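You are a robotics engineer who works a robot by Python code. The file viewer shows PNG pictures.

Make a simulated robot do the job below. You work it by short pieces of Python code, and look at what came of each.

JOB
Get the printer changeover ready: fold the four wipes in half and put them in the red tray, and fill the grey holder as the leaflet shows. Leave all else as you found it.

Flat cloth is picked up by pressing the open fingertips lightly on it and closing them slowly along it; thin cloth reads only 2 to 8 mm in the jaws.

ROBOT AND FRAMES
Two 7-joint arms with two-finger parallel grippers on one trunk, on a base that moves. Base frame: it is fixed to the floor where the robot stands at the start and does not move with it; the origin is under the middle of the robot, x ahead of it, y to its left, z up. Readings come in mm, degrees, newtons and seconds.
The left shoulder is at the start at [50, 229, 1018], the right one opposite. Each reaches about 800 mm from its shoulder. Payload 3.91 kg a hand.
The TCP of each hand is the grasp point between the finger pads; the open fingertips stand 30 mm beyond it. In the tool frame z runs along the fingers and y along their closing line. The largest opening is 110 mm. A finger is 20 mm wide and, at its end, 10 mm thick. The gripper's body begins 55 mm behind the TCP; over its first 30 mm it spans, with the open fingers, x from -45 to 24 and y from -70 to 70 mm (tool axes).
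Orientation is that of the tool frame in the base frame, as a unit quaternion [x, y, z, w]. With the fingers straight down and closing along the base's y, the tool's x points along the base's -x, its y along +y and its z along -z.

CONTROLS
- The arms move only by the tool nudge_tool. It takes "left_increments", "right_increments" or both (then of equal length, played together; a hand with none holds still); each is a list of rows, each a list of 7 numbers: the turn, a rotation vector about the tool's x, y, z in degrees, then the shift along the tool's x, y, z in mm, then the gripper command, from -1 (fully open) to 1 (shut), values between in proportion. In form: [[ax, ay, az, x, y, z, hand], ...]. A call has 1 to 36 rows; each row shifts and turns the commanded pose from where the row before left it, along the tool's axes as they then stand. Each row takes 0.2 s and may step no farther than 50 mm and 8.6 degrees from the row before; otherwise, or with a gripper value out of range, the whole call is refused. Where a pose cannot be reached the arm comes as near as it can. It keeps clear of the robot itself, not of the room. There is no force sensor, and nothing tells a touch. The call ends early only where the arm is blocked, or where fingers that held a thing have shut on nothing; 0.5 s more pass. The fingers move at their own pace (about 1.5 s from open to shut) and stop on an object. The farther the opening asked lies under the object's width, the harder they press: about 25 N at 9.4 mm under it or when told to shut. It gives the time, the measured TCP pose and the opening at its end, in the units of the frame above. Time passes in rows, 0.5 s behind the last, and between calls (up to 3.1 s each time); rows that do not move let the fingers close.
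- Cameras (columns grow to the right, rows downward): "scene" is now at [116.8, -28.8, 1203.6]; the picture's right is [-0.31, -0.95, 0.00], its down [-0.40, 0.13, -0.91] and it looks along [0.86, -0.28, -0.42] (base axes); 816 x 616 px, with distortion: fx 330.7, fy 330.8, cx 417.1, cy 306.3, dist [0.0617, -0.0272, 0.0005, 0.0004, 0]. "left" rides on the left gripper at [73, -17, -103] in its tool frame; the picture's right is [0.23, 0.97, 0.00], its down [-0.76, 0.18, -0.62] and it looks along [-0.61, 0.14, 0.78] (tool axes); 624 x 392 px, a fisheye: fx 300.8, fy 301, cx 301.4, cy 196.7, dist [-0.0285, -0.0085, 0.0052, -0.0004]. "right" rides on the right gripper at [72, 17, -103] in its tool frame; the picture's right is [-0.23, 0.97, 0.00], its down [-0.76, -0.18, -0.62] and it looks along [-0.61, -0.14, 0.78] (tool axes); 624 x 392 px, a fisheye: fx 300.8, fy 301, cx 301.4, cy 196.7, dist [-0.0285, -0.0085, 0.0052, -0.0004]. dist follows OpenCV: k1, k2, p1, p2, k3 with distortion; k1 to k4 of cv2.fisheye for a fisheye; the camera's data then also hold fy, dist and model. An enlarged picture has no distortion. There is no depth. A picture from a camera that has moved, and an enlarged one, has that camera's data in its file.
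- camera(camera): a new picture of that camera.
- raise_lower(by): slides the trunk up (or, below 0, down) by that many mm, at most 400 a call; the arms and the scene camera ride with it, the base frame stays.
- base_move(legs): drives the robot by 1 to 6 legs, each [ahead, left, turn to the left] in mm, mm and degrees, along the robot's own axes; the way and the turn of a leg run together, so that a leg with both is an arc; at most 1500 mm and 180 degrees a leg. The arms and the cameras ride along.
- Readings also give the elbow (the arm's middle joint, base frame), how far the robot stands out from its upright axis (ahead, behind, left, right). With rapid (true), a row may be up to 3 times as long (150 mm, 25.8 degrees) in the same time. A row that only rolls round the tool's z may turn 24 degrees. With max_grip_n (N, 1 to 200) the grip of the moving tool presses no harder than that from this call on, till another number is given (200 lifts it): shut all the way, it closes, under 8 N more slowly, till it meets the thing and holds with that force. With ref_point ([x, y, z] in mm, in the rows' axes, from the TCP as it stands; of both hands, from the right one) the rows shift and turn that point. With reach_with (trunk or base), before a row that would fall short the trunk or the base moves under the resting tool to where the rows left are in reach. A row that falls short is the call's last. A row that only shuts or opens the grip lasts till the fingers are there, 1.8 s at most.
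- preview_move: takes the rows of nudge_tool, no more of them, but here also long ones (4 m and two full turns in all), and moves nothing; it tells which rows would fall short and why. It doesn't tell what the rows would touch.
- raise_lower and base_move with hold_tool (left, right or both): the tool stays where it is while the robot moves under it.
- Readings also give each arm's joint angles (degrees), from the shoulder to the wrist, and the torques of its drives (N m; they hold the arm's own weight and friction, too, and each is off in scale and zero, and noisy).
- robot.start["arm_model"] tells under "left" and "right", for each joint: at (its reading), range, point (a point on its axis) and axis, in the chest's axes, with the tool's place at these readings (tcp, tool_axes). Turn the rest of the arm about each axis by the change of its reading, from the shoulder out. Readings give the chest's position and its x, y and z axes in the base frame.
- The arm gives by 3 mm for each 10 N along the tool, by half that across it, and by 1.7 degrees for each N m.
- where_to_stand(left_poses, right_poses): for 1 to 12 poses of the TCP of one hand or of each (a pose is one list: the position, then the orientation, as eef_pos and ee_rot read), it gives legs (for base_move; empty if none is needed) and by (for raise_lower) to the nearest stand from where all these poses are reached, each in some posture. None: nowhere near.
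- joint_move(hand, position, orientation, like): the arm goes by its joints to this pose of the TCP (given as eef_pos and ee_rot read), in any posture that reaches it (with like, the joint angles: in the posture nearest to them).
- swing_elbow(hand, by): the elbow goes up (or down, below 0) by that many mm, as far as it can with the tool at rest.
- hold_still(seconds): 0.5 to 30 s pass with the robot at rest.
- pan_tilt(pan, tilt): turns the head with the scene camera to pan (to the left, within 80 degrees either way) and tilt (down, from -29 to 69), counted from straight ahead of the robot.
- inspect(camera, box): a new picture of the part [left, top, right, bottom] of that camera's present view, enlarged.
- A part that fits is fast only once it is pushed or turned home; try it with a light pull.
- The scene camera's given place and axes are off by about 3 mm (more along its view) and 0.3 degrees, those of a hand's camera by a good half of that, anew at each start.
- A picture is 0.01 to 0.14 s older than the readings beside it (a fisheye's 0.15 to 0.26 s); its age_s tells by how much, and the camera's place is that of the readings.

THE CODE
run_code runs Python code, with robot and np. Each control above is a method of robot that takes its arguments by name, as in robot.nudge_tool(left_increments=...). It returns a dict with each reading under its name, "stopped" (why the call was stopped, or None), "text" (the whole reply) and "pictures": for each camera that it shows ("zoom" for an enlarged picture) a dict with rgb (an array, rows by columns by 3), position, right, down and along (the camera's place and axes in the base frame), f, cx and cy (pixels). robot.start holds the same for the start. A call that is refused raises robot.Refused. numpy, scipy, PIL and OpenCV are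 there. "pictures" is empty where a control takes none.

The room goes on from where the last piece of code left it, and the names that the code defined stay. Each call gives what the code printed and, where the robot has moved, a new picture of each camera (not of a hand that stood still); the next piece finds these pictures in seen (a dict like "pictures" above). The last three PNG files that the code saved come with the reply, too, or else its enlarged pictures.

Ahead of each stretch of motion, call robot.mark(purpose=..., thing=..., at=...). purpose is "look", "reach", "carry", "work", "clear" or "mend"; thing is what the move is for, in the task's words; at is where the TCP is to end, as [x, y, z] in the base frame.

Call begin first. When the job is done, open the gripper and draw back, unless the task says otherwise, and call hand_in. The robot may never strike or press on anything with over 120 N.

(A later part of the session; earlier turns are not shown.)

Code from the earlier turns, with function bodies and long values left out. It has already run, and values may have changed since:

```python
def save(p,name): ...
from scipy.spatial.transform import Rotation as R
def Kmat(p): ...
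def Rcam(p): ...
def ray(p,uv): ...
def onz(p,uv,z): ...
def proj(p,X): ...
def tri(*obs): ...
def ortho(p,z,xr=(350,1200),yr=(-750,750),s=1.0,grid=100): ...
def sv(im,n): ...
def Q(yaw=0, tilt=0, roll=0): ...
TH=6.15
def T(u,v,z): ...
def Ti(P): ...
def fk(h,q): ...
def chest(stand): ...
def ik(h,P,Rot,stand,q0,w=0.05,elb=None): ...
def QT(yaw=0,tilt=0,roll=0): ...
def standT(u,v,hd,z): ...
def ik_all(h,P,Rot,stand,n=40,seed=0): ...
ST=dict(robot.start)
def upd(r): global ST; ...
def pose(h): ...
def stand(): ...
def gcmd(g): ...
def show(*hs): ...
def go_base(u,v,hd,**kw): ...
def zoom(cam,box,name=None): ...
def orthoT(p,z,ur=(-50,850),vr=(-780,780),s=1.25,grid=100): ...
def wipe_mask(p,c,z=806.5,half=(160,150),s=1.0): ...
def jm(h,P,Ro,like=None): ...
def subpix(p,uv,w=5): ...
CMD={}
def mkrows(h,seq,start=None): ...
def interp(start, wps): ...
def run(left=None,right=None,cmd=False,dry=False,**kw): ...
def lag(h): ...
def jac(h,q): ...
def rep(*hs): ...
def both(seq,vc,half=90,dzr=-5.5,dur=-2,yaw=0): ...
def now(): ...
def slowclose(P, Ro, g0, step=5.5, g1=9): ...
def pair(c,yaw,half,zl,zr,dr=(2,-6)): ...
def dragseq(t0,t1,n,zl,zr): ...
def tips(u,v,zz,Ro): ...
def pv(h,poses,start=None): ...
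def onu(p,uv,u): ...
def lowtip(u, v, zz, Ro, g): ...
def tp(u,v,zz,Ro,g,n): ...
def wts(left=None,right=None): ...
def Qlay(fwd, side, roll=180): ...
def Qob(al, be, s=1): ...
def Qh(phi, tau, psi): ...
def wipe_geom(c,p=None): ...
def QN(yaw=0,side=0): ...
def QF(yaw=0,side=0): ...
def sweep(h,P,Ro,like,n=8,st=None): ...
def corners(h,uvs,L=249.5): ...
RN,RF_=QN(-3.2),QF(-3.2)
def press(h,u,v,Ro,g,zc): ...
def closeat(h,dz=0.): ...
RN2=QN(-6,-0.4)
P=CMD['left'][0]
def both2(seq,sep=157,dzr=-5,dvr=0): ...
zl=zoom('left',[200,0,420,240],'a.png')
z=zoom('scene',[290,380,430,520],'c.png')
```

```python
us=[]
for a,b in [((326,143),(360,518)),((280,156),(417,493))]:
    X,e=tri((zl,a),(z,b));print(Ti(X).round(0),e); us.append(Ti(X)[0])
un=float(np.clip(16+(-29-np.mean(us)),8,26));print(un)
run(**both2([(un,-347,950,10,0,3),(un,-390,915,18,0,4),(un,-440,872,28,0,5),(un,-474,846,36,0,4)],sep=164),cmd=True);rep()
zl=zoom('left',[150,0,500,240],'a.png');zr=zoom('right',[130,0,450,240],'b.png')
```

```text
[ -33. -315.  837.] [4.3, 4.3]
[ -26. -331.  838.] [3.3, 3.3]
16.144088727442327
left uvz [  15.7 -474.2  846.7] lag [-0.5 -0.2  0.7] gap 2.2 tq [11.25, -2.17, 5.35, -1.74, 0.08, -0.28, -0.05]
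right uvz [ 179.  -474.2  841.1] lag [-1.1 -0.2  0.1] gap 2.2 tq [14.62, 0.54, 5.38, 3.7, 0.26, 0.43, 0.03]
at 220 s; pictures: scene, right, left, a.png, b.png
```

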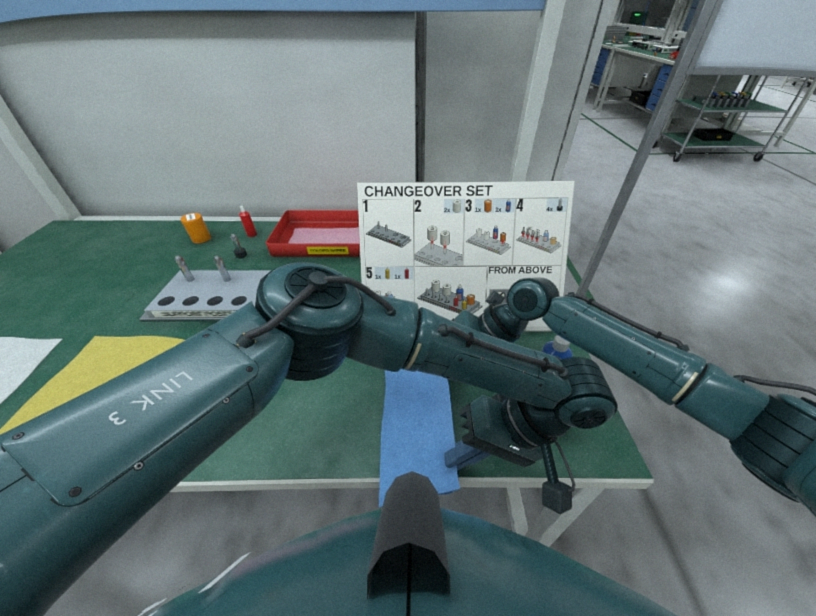

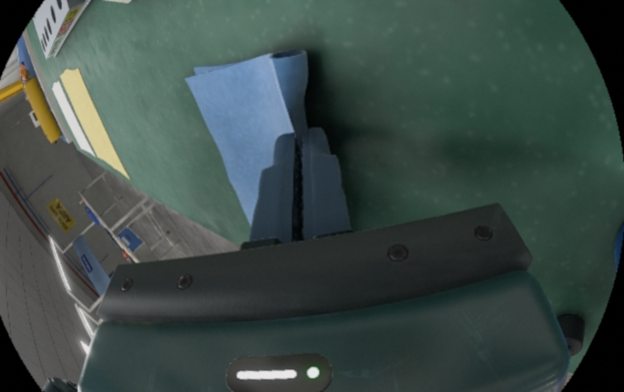

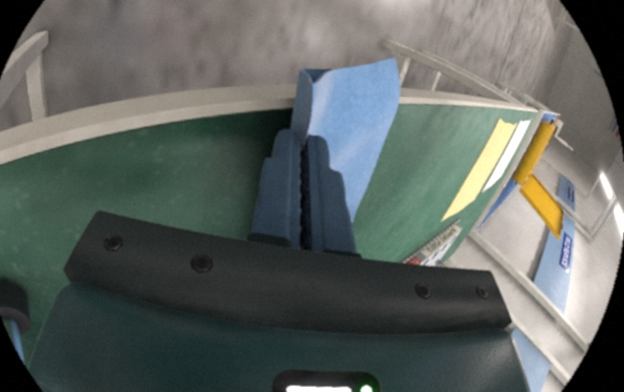

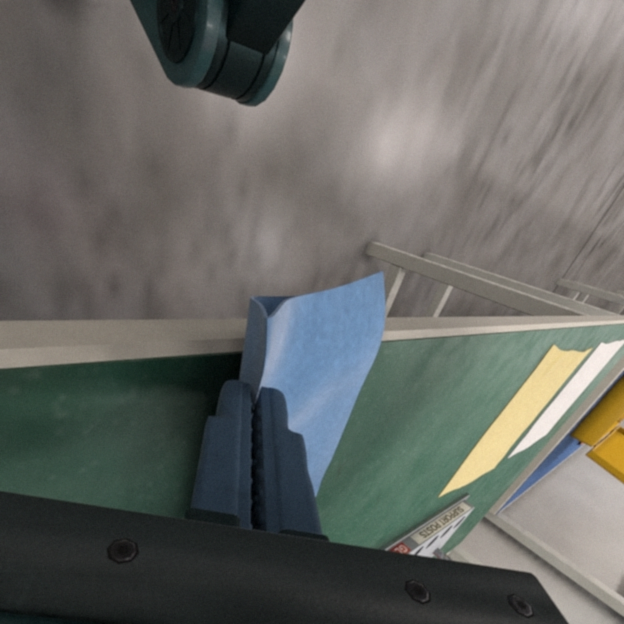

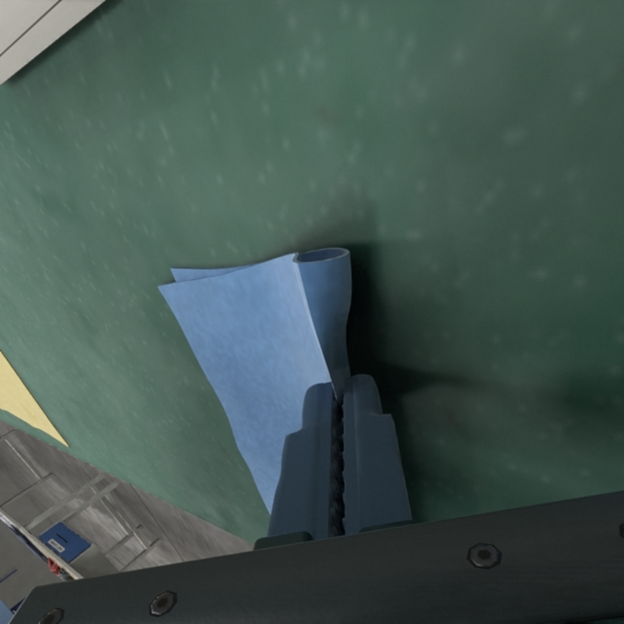

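```python
robot.mark(purpose='clear',thing='blue wipe',at=T(40,-420,920).tolist())
b=both2([(un,-478,846,36,20,3),(un,-497,858,36,22,3),(un,-490,905,25,30,3)],sep=164)
b['left']+= [(T(30,-425,915),QT(60,8,90),60,7)]
b['right']+=[(T(178,-520,1000),QF(0,8),40,3),(T(130,-640,1010),QT(60,5,-90),40,4)]
run(**b,cmd=True);rep()
z=zoom('scene',[330,340,520,520],'c.png')
```

```text
left uvz [  28.9 -425.4  915.6] lag [-1.1 -0.4  0.6] gap 60.3 tq [13.09, -0.24, 6.15, -1.54, 0.01, -0.04, 0.0]
right uvz [ 129.4 -639.6 1010.7] lag [-0.6  0.4  0.7] gap 40.3 tq [12.84, 0.88, 5.38, 0.87, 0.03, -0.02, -0.06]
at 224 s; pictures: scene, right, left, c.png
```

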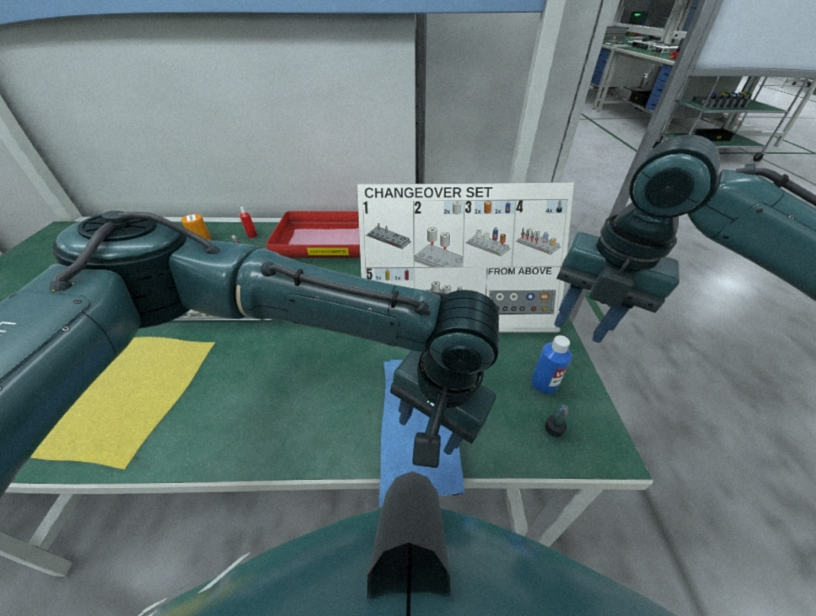

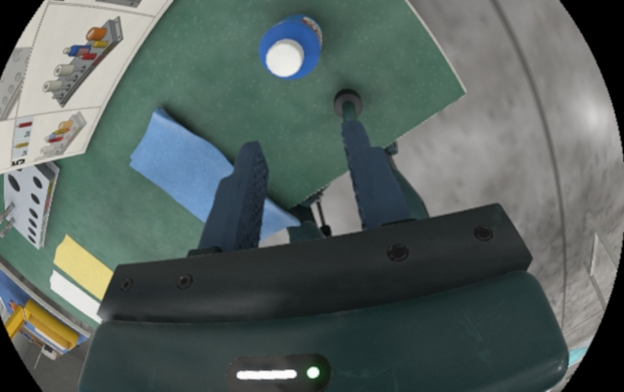

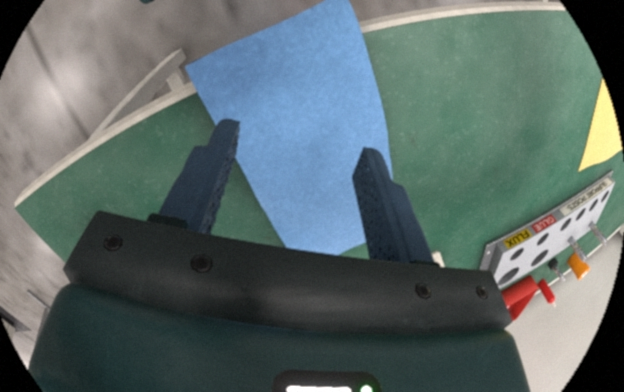

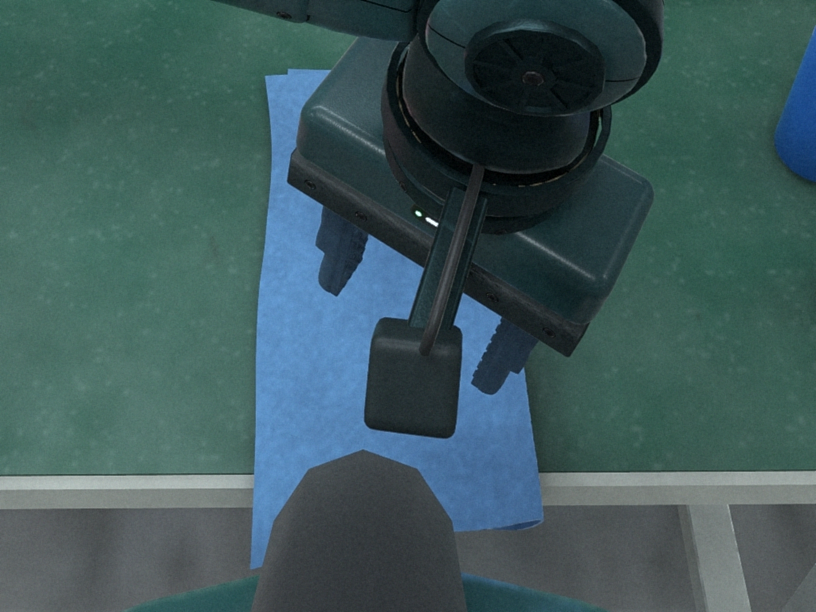

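```python
robot.mark(purpose='reach',thing='folded blue wipe',at=T(-36,-420,795).tolist())
go_base(-480,-520,0); show('left')
Rc_=QT(0,110,90)
w=[tp(-110,-470,835,QT(20,55,90),60,9),(lowtip(-55,-421,760,Rc_,56),Rc_,56,8)]
run(left=w);show('left')
zl=zoom('left',[150,0,450,230],'a.png'); z=zoom('scene',[270,290,470,450],'c.png')
```

```text
left uvz [-143.6 -540.4  915.6] zaxis [ 0.07  0.12 -0.99] gap 60.3 q [86.5, 7.6, -98.7, 107.0, 81.4, -90.0, 70.6] tq [12.13, 0.13, 5.96, -1.13, -0.1, 0.0, 0.03] elb [-124. -268. 1146.]
stand uv [-484. -519.] hd 0.0 chest z 1167.9 t 225.7
PREVIEW: left hand would fall short: row 12, 13, 14, 15, 16, 17 (row 12: joint 3, 6 at its end (1 is at the shoulder); short by 5.0 mm and 3.0 degrees; another posture of the arm reaches the last pose; with reach_with the robot looks for a place from which the rows are in reach)
Traceback (most recent call last):
  File "code78", line 6, in <module>
    run(left=w);show('left')
    ~~~^^^^^^^^
  File "code16", line 11, in run
    print('PREVIEW:',pv['text']); raise RuntimeError('would fall short')
                                  ^^^^^^^^^^^^^^^^^^^^^^^^^^^^^^^^^^^^^^
RuntimeError: would fall short
at 226 s; pictures: scene, right, left
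```

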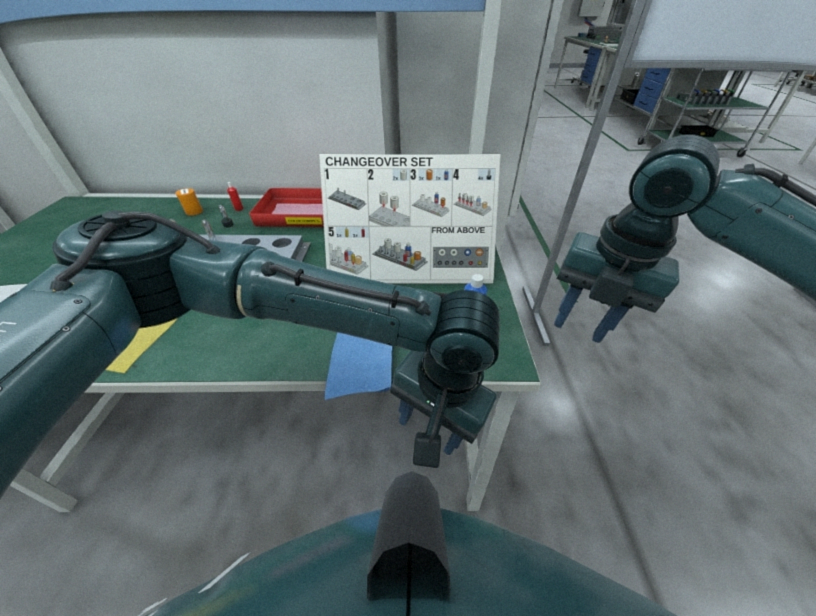

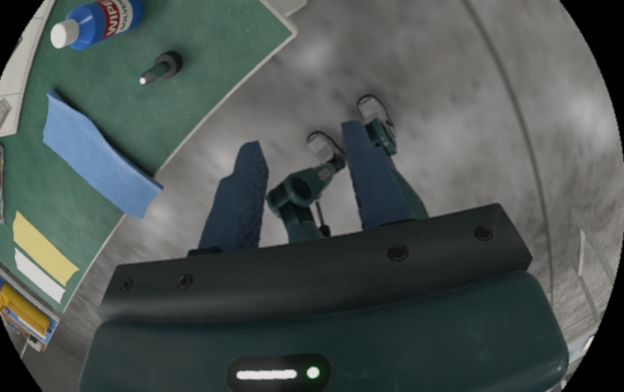

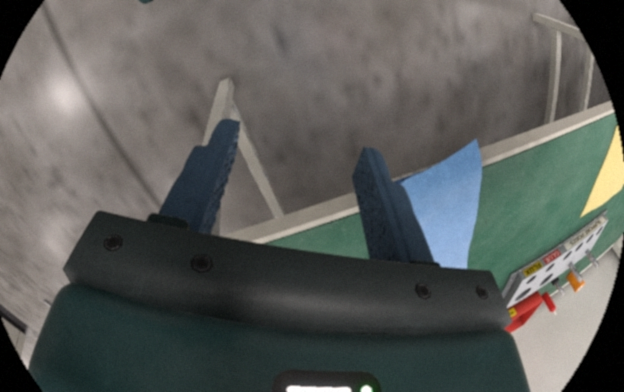

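```python
goal=(lowtip(-55,-421,760,Rc_,56),Rc_,56,8)
for mid in [[tp(-85,-421,830,QT(15,50,90),60,9)],[tp(-90,-400,790,QT(10,35,90),60,10)],[tp(-80,-421,780,QT(0,50,90),60,10)],[tp(-90,-380,800,QT(-10,50,90),60,11)],[tp(-100,-440,820,QT(30,20,90),60,6),tp(-75,-421,770,QT(0,60,90),60,7)]]:
    run(left=mid+[goal],dry=True)
for mg,q,el in ik_all('left',goal[0],Rc_,stand(),n=30)[:8]: print('  ',round(mg),q.round(0),Ti(el).round(0))
```

```text
every row is in reach
every row is in reach
every row is in reach
every row is in reach
every row is in reach
   40 [   4.   19.  -65.   77. -109.  -75.   38.] [-403. -204.  871.]
   39 [   5.   20.  -67.   77. -108.  -76.   38.] [-399. -202.  872.]
   35 [  -6.   12.  -46.   77. -128.  -64.   45.] [-455. -237.  862.]
   35 [  -7.   12.  -45.   77.   51.   63. -135.] [-457. -239.  862.]
   30 [   4.   19.  -65.   77.   70.   75. -142.] [-404. -204.  871.]
   30 [   6.   20.  -67.   77.   72.   77. -142.] [-398. -201.  872.]
   29 [   9.   21.  -73.   77.   77.   80. -143.] [-383. -196.  876.]
   28 [ -13.    5.  -32.   77.   35.   57. -127.] [-487. -276.  862.]
at 226 s; pictures: scene
```

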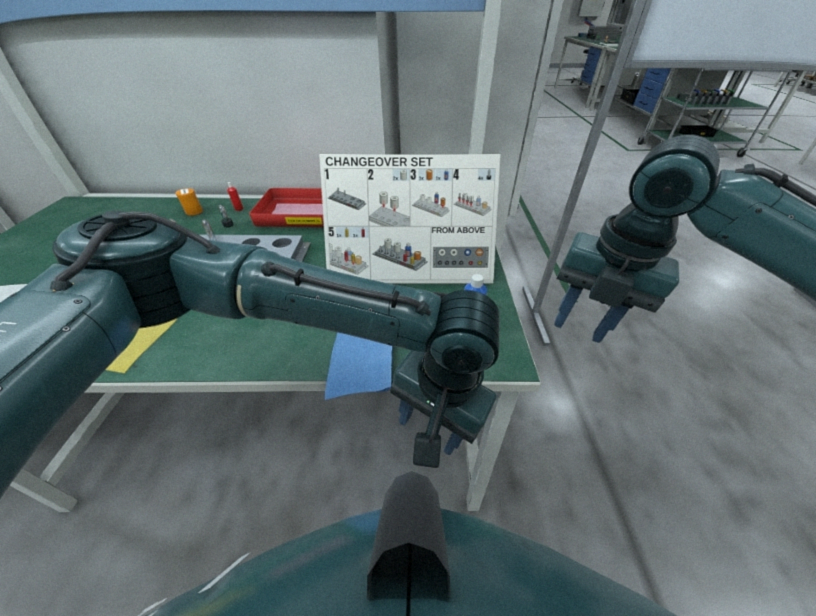

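```python
run(left=[tp(-85,-421,800,QT(10,50,90),60,9),goal]);show('left')
zl=zoom('left',[150,0,450,230],'a.png'); z=zoom('scene',[270,290,470,450],'c.png')
```

```text
left uvz [ -93.3 -421.2  775.7] zaxis [0.94 0.   0.35] gap 57.2 q [44.4, 13.3, -131.7, 76.7, -55.8, -115.5, 43.3] tq [9.39, -0.66, 2.48, 0.44, -0.62, -0.4, 0.02] elb [-230. -233.  940.]
stand uv [-484. -519.] hd 0.0 chest z 1167.5 t 229.4
at 229 s; pictures: scene, left, a.png, c.png
```

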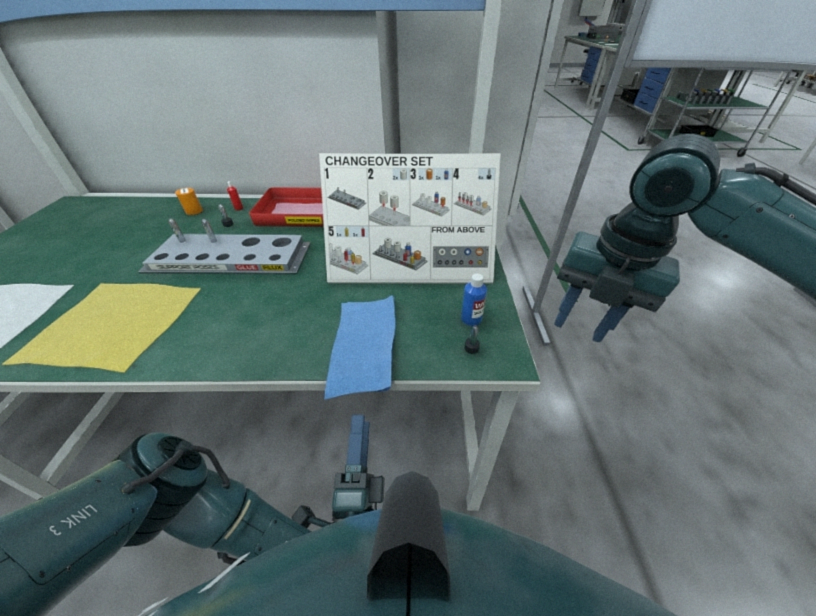

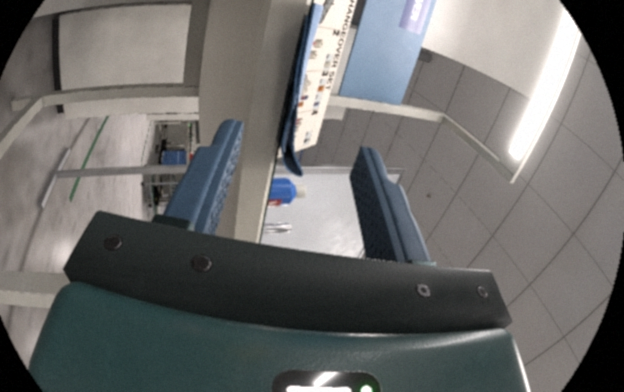

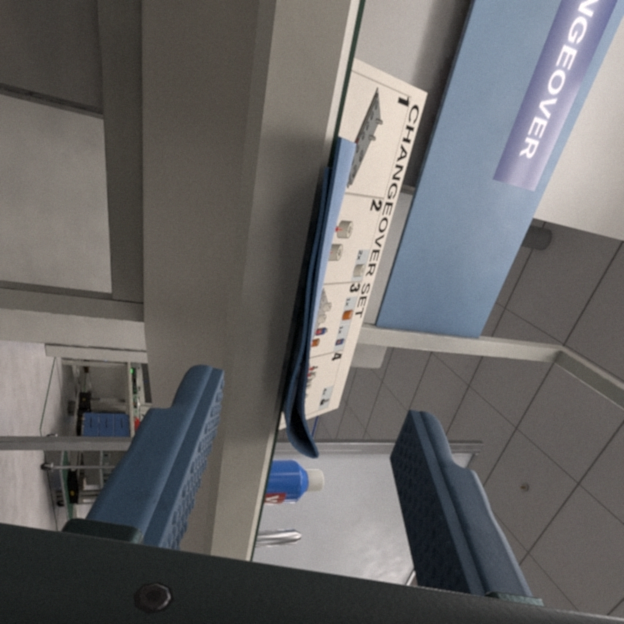

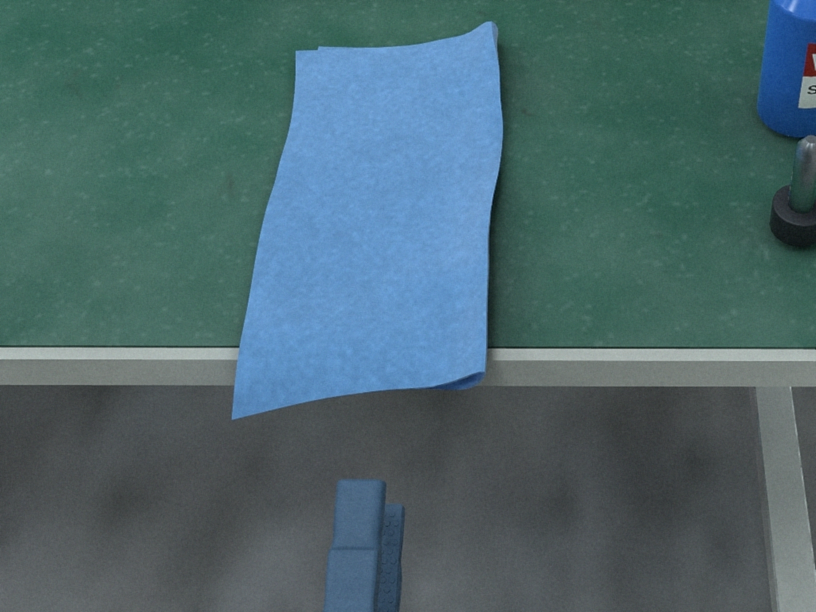

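```python
for nm,a,b in [('free corner',(341,139),(231,419)),('fold end',(317,455),(484,373))]:
    X,e=tri((zl,a),(z,b));print(nm,Ti(X).round(0),e)
print('mid edge',Ti(onz(z,[(360,394)],801)),'bench edge',Ti(onz(z,[(200,346),(560,349)],805)))
P,Ro=pose('left'); y=Ro.apply([0,1,0]); y=y if y[2]>0 else -y
tipU=P+Ro.apply([0,0,30])+y*(ST['left_finger_gap']/2+9)
print('told upper tip',Ti(tipU),'px',proj(z,tipU),'seen',Ti(onz(z,(361,480),tipU[2])))
print('edge z by hand cam',onu(zl,[(331,165),(262,500)],0).round(1).tolist(),onu(zl,[(262,165),(218,500)],0).round(1).tolist())
```

```text
free corner [ -31. -349.  790.] [1.4, 1.4]
fold end [ -22. -470.  815.] [0.6, 0.6]
mid edge [ -24.43 -409.54  801.  ] bench edge [[  -0.14 -328.5   805.  ]
 [  -1.32 -504.48  805.  ]]
told upper tip [ -78.24 -421.37  821.39] px [364.89 474.18] seen [ -81.01 -420.05  821.39]
edge z by hand cam [[0.0, -358.4, 800.7], [0.0, -518.1, 800.6]] [[0.0, -363.3, 775.9], [0.0, -516.0, 775.4]]
at 229 s; pictures: none, as the robot has not moved
```

```python
def clampseq(v,Ro,ue=-6,ze=801): return [(lowtip(ue-4,v,ze-20,Ro,50),Ro,50,5),(lowtip(ue,v,ze-3,Ro,32),Ro,32,3),(lowtip(ue,v,ze,Ro,12),Ro,12,3),(lowtip(ue,v,ze+1,Ro,2),Ro,0,2)]
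run(left=clampseq(-411,Rc_),cmd=True);rep('left')
zl=zoom('left',[150,0,450,230],'a.png'); z=zoom('scene',[270,290,470,450],'c.png')
```

```text
left uvz [ -35.1 -410.8  792.6] lag [-0.6  0.2 -0.1] gap 2.5 tq [9.26, -0.12, 3.23, 0.84, -0.78, -0.4, 0.02]
at 232 s; pictures: scene, left, a.png, c.png
```

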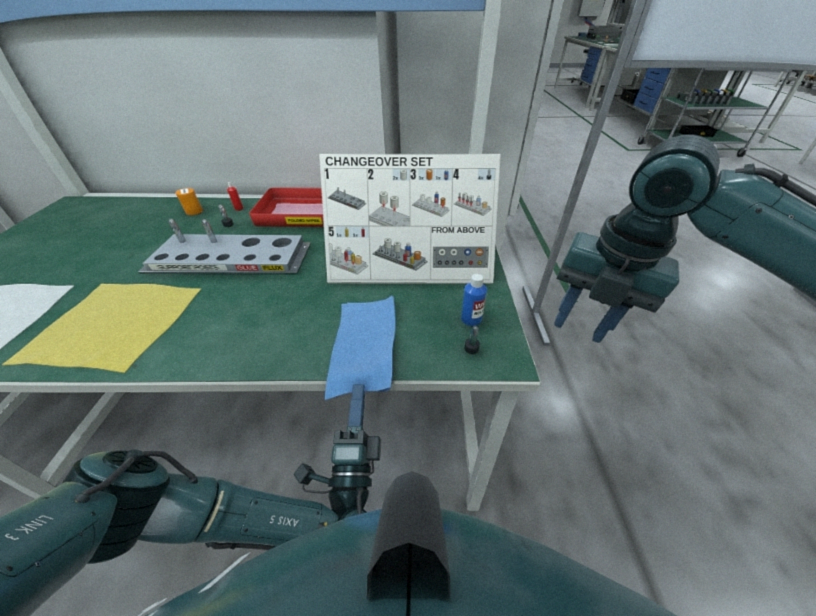

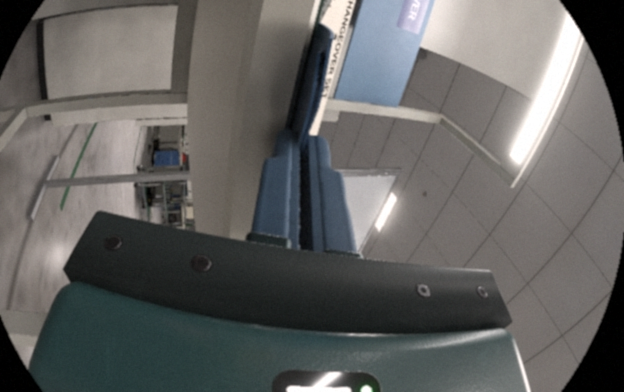

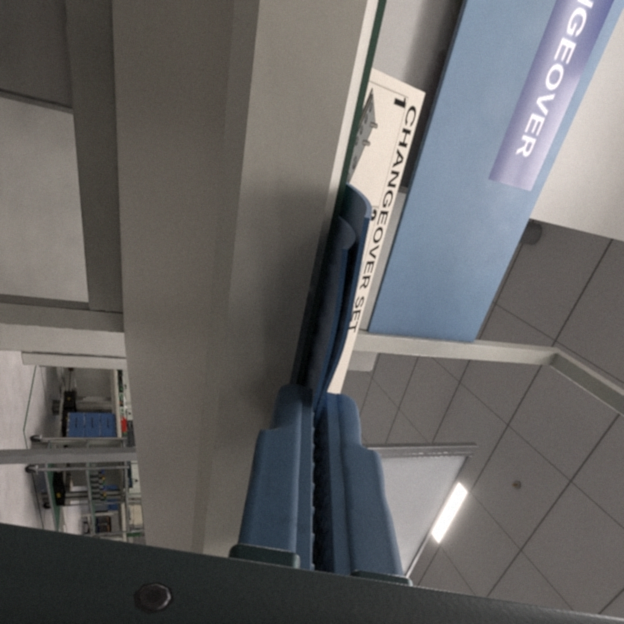

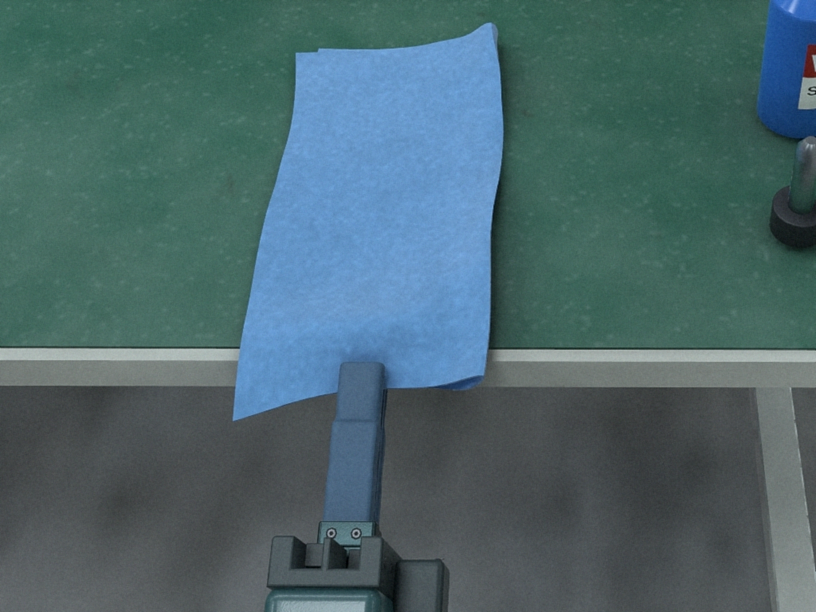

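```python
robot.mark(purpose='carry',thing='folded blue wipe',at=T(655,-70,870).tolist())
def peel(v):
    x,y,_,_=stand(); bu,bv,_=Ti([x,y,0])
    wl=[tp(-10,v,835,QT(0,104,90),0,3),tp(-5,v,885,QT(0,90,90),0,3),tp(22,v,955,QT(0,62,90),0,5),tp(62,v+3,1030,QT(0,35,90),0,5),tp(bu+580,v+8,1108,QT(0,12,90),0,5)]
    wr=[(T(bu+290,bv-325,1000),QT(20,10,-90),40,21)]
    run(left=wl,right=wr,cmd=False)
peel(-411);rep('left')
z=zoom('scene',[260,130,480,370],'c.png')
```

```text
left uvz [  90.4 -402.4 1137.5] lag [1.1 0.6 0.2] gap 2.5 tq [16.27, 0.9, 5.48, -1.45, -0.33, 0.37, 0.07]
at 237 s; pictures: scene, right, left, c.png
```

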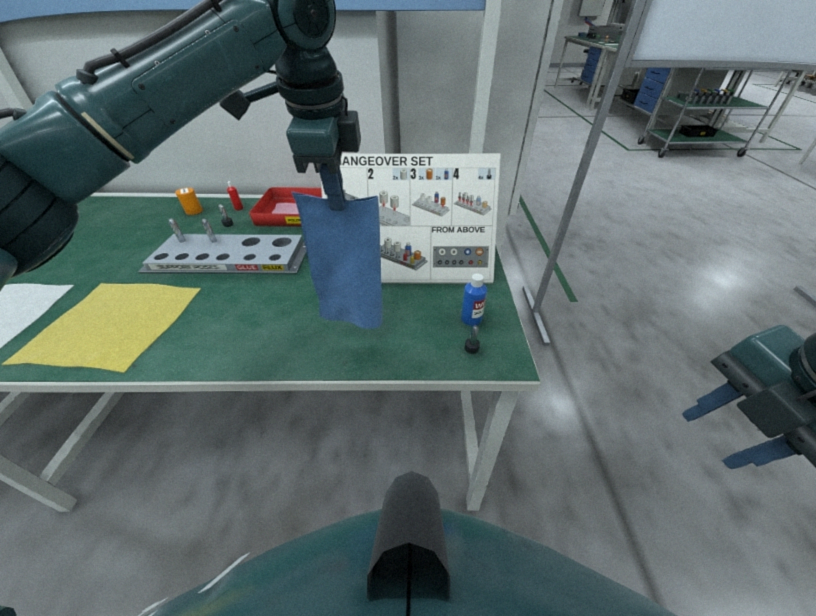

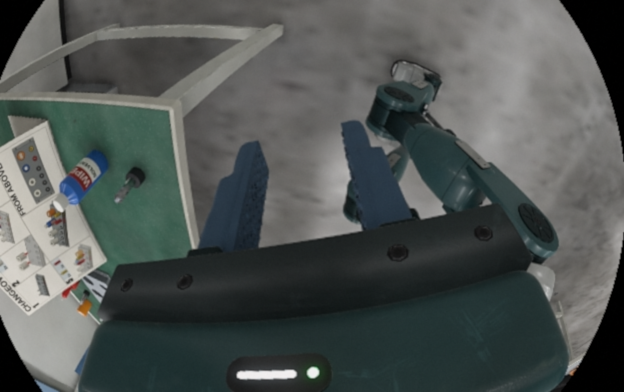

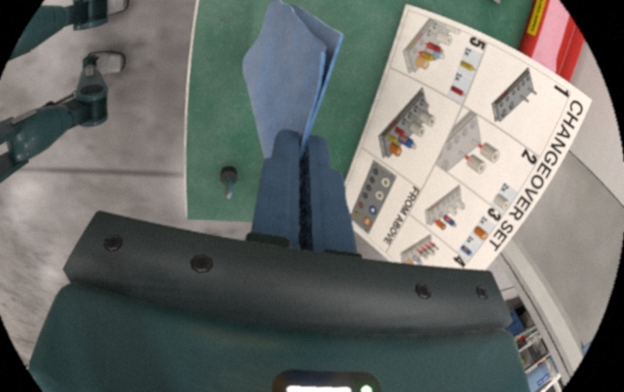

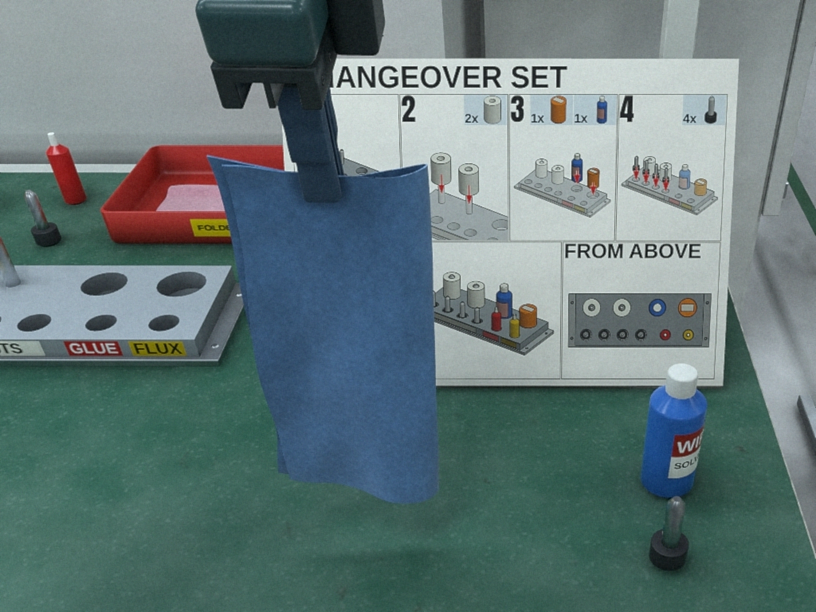

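```python
def to_tray():
    go_base(-212,-215,0)
    go_base(-208,-224,-68,hold_tool='left')
    upd(robot.pan_tilt(pan=50,tilt=35)); show('left')
to_tray()
w0=[tp(500,-170,1108,QT(50,10,90),0,7),tp(628,-292,1095,Qh(9,0,5),0,7),tp(633,-296,1070,Qh(9,0,5),0,2)]
run(left=w0,dry=True)
```

```text
left uvz [ 366.1 -106.3 1137. ] zaxis [ 0.21 -0.01 -0.98] gap 2.5 q [96.7, 133.7, -59.2, 117.9, 92.9, -115.8, -40.8] tq [-3.4, -0.98, 5.29, -2.31, -0.23, 0.28, 0.0] elb [ 169.   87. 1153.]
stand uv [-208. -224.] hd -68.5 chest z 1166.2 t 253.6
every row is in reach
at 254 s; pictures: scene, right, left
```

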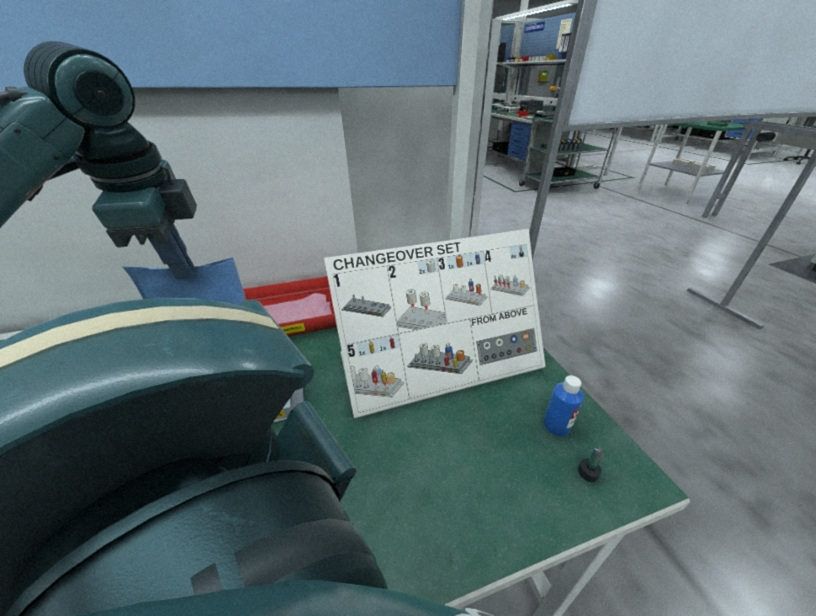

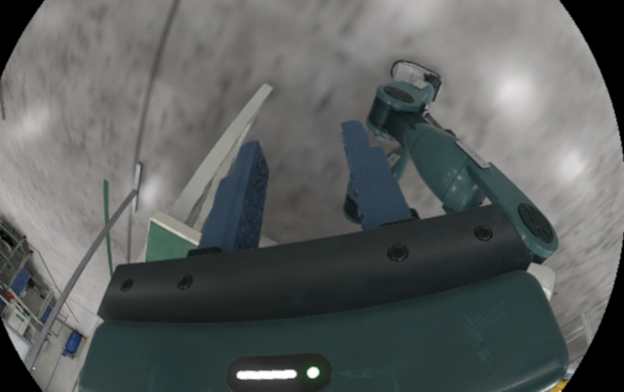

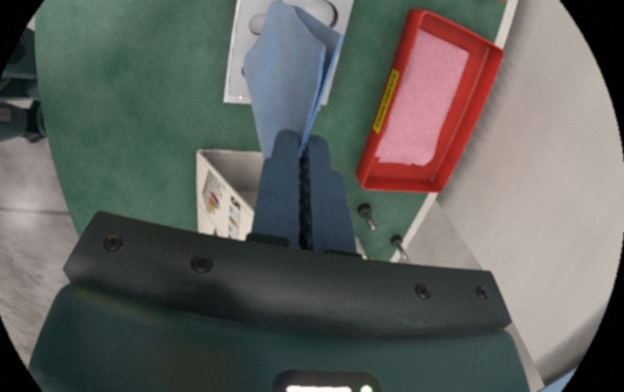

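```python
w0=[tp(500,-170,1108,QT(50,10,90),0,7),tp(628,-290,1098,Qh(9,0,5),0,8),tp(633,-294,1078,Qh(9,0,5),0,2)]
run(left=w0);show('left')
z=zoom('scene',[200,180,400,350],'c.png'); zl=zoom('left',[180,0,420,200],'a.png')
```

```text
left uvz [ 629.  -294.1 1108. ] zaxis [ 0.15  0.02 -0.99] gap 2.5 q [-43.2, 116.7, 20.9, 29.5, 116.7, -87.2, 28.7] tq [9.47, 11.53, 2.62, -4.55, -0.22, 0.29, 0.02] elb [ 320. -192. 1260.]
stand uv [-208. -224.] hd -68.5 chest z 1166.2 t 257.4
at 258 s; pictures: scene, left, c.png, a.png
```

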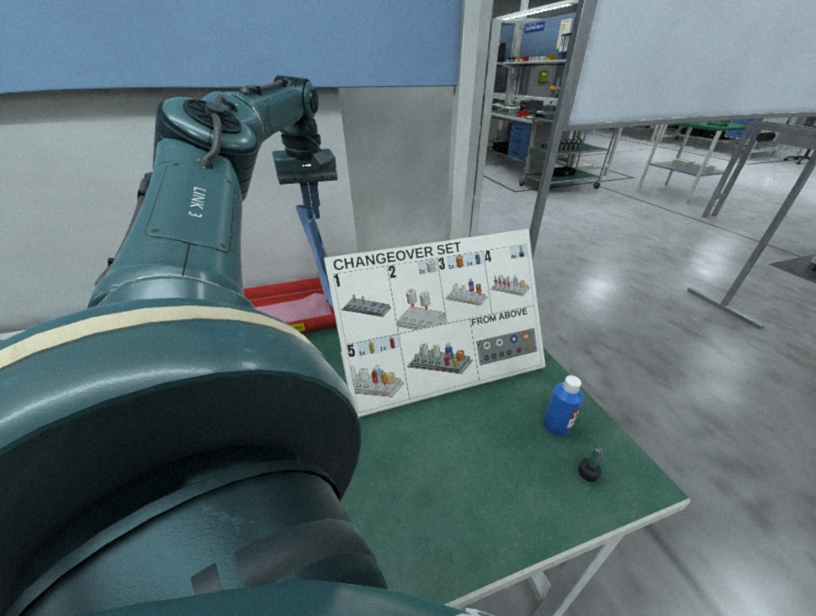

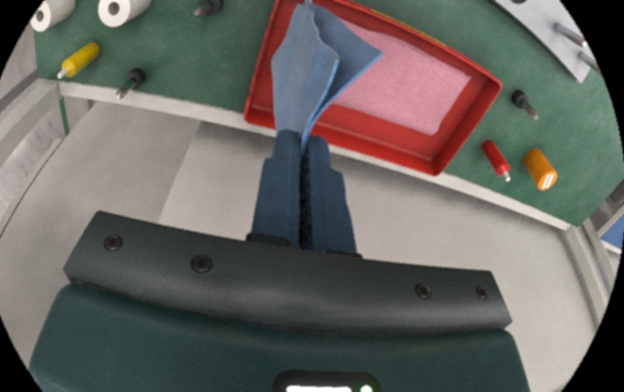

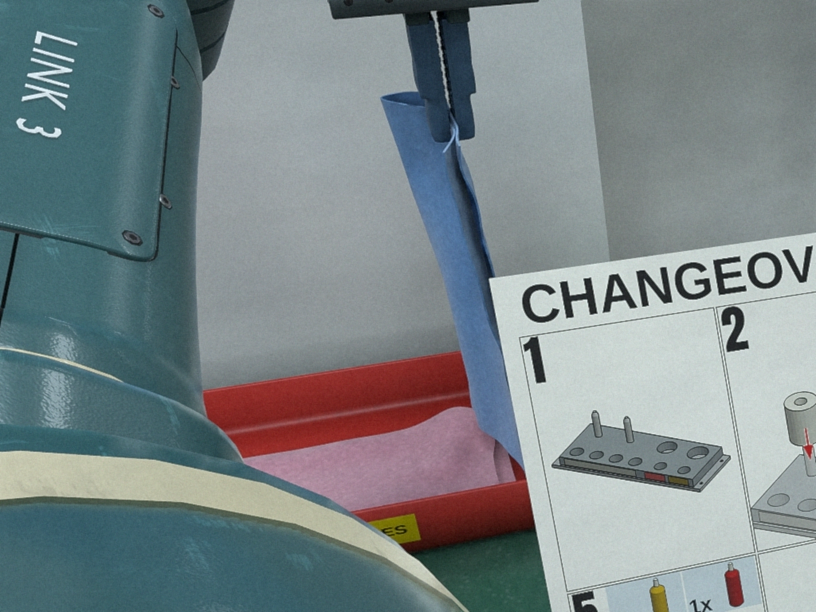

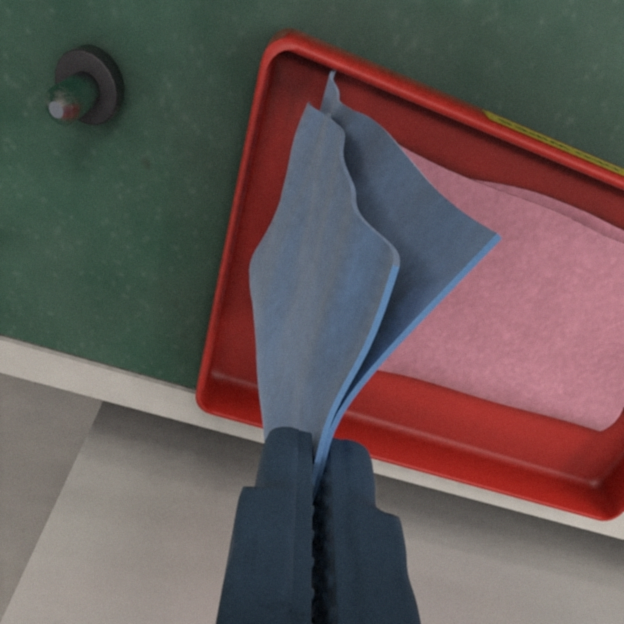

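```python
w=[tp(637,-289,1043,Qh(10,0,5),0,3),tp(643,-233,988,Qh(12,0,0),0,4),tp(652,-183,942,Qh(15,5,-6),0,4),tp(661,-131,893,Qob(-21,88),0,4),tp(665,-100,864,Qob(-26,87),0,3)]
run(left=w,cmd=True);show('left')
zl=zoom('left',[60,0,460,260],'a.png');z=zoom('scene',[200,230,360,350],'c.png')
```

```text
left uvz [653.8 -92.2 890.9] zaxis [ 0.38 -0.23 -0.9 ] gap 2.5 q [-18.4, 64.6, 59.6, 41.9, 58.8, -72.3, -25.6] tq [1.01, 16.65, 3.48, 2.94, 0.09, 0.48, -0.08] elb [ 282.  -55. 1050.]
stand uv [-208. -224.] hd -68.5 chest z 1163.9 t 263.1
at 264 s; pictures: scene, left, a.png, c.png
```

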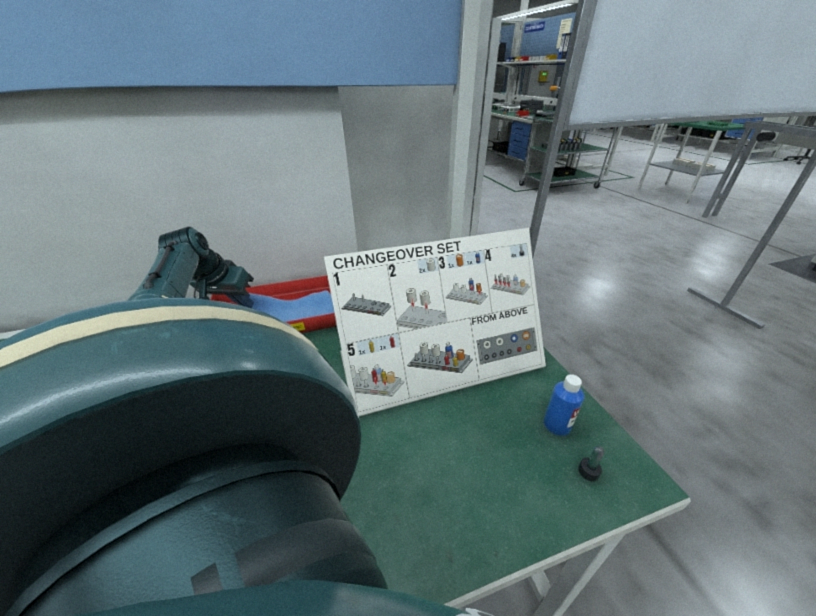

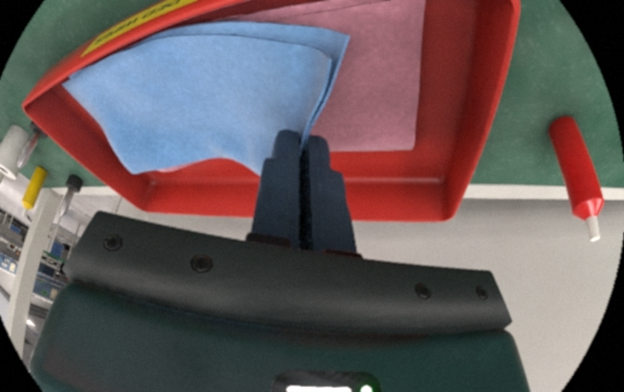

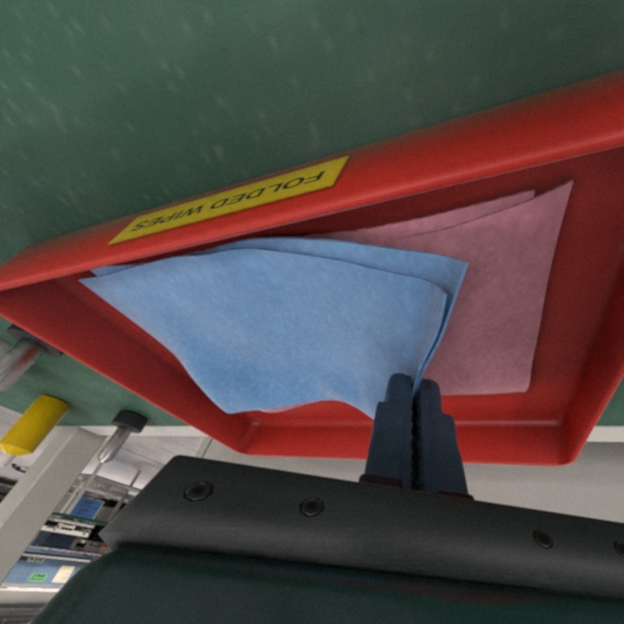

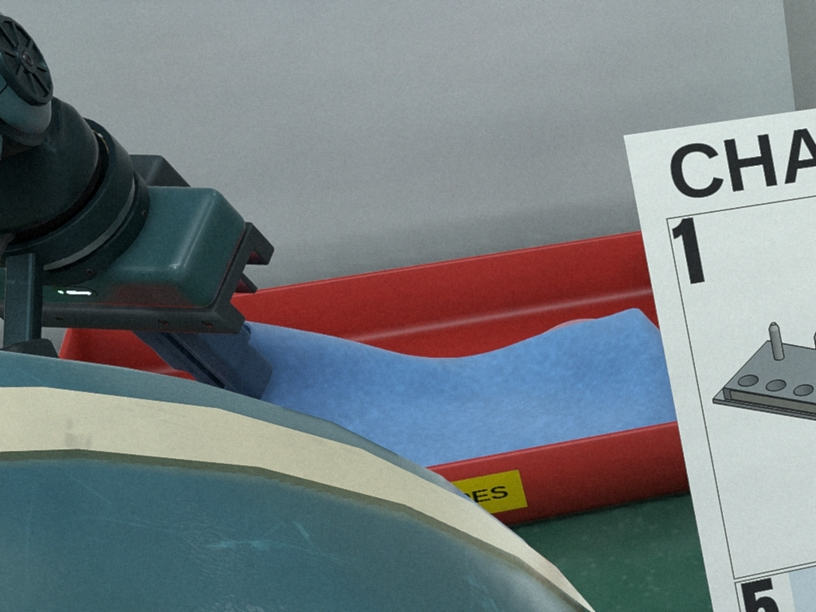

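```python
def finish(dz=0,u=666):
    Re=Qob(-29,92)
    run(left=[tp(u,-75,840+dz,Qob(-27,88),0,3)],cmd=True)
    robot.mark(purpose='clear',thing='folded wipe',at=T(596,-130,1040).tolist())
    run(left=[tp(u,-66,838+dz,Qob(-28,89),22,3),tp(u,-42,840+dz,Re,24,3),tp(655,-36,895+dz,Re,30,3),tp(600,-130,1010,Qh(6,0,0),100,7)],cmd=True);show('left')
    zl=zoom('left',[130,0,480,260],'a.png'); sv(orthoT(zl,815,(570,800),(-350,20),0.4,50),'b.png'); z=zoom('scene',[210,250,350,355],'c.png')
    return zl,z
zl,z=finish(2)
```

```text
left uvz [ 596.8 -130.1 1040.8] zaxis [ 0.1   0.01 -0.99] gap 99.7 q [-32.1, 78.6, 68.5, 55.2, 57.5, -106.6, 17.9] tq [3.3, 14.75, 4.59, 1.45, -0.21, 0.16, -0.06] elb [ 304.  -58. 1125.]
stand uv [-208. -224.] hd -68.4 chest z 1165.4 t 268.3
at 268 s; pictures: scene, left, a.png, b.png, c.png
```

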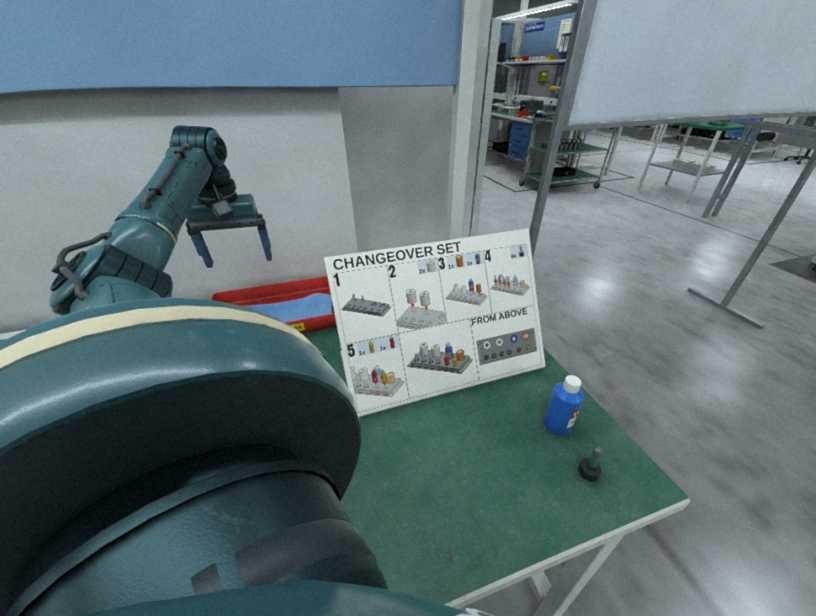

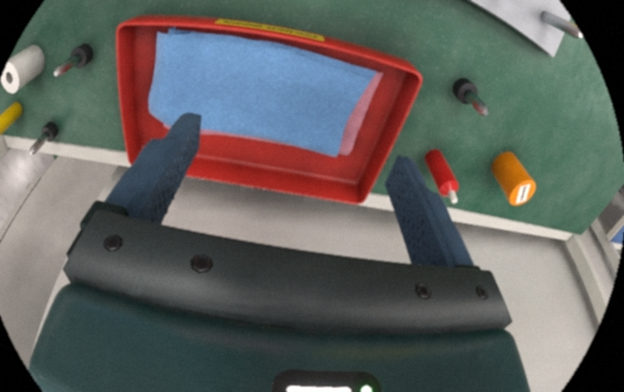

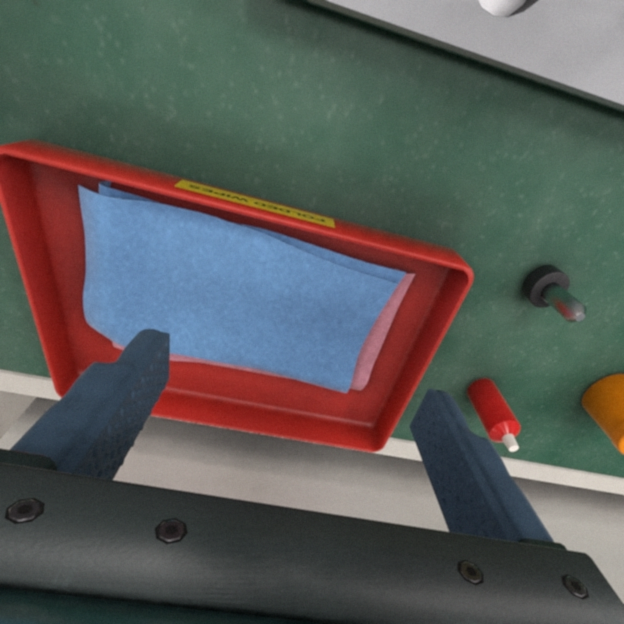

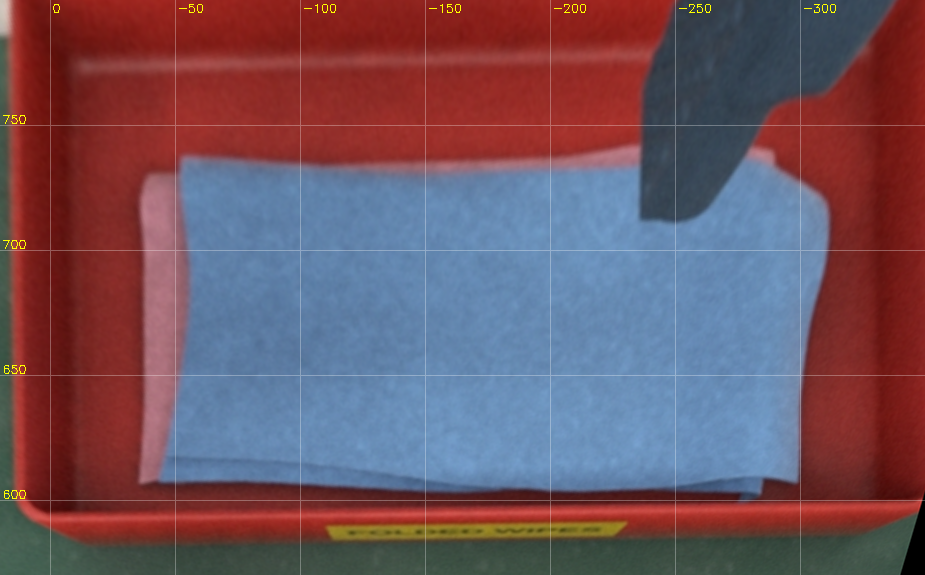

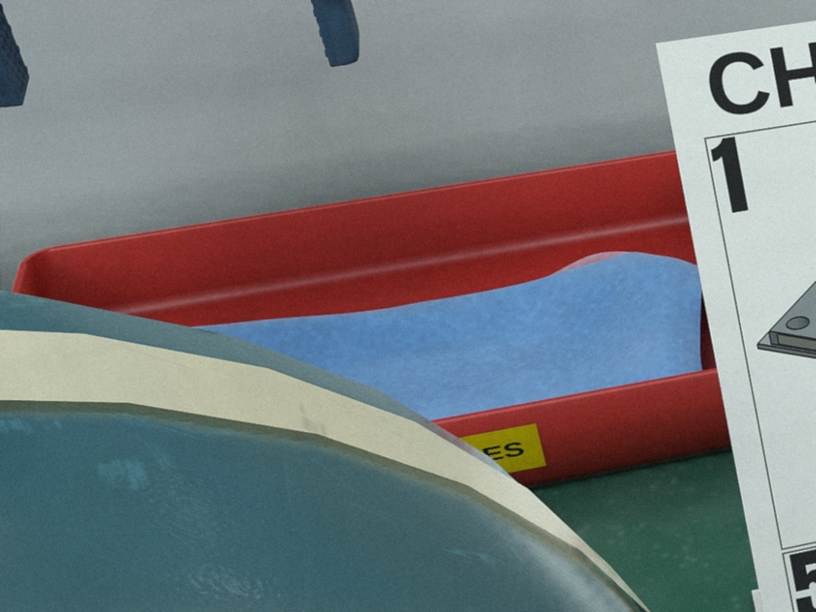

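```python
def go_path(pts,**kw):
    x,y,h0,_=stand(); legs=[]
    for u,v,hd in pts:
        p=T(u,v,0); d=R.from_euler('z',-h0,degrees=True).apply([p[0]-x,p[1]-y,0])[:2]; dth=TH+hd-h0; a=np.radians(dth)
        if abs(a)>1e-3:
            V=np.array([[np.sin(a),-(1-np.cos(a))],[1-np.cos(a),np.sin(a)]])/a; d=np.linalg.solve(V,d)
        legs.append([float(d[0]),float(d[1]),float(dth)]); x,y,h0=p[0],p[1],TH+hd
    return upd(robot.base_move(legs=legs,**kw))
PG=dict(seen)
robot.mark(purpose='reach',thing='yellow wipe',at=T(82,150,835).tolist())
go_path([(-280,-100,-35),(-310,150,0)])
upd(robot.pan_tilt(pan=0,tilt=42)); show()
cen,yaw,cor,n,Z=wipe_geom((158,145)); print(cen,yaw,cor,n)
```

```text
left uvz [ -70.8  924.9 1040.3] zaxis [ 0.04  0.1  -0.99] gap 99.7 q [-32.1, 78.5, 68.5, 55.2, 57.5, -106.5, 17.7] tq [2.64, 14.49, 4.47, 1.06, -0.14, 0.29, -0.01] elb [-252.  684. 1125.]
right uvz [ -24.7 -185.2  999.9] zaxis [ 0.17  0.05 -0.98] gap 40.3 q [56.6, 98.0, -52.9, 142.8, 91.0, -79.9, -63.5] tq [4.26, 4.25, 4.3, -0.15, -0.03, 0.13, -0.01] elb [-285. -390. 1191.]
stand uv [-299.  149.] hd -2.0 chest z 1165.4 t 274.1
[159.48 145.61] -4.264890348470935 [[289. 262.]
 [272.  16.]
 [ 22.  35.]
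 [ 40. 282.]] 61838
at 274 s; pictures: scene, right, left, 463_zoom.png
```

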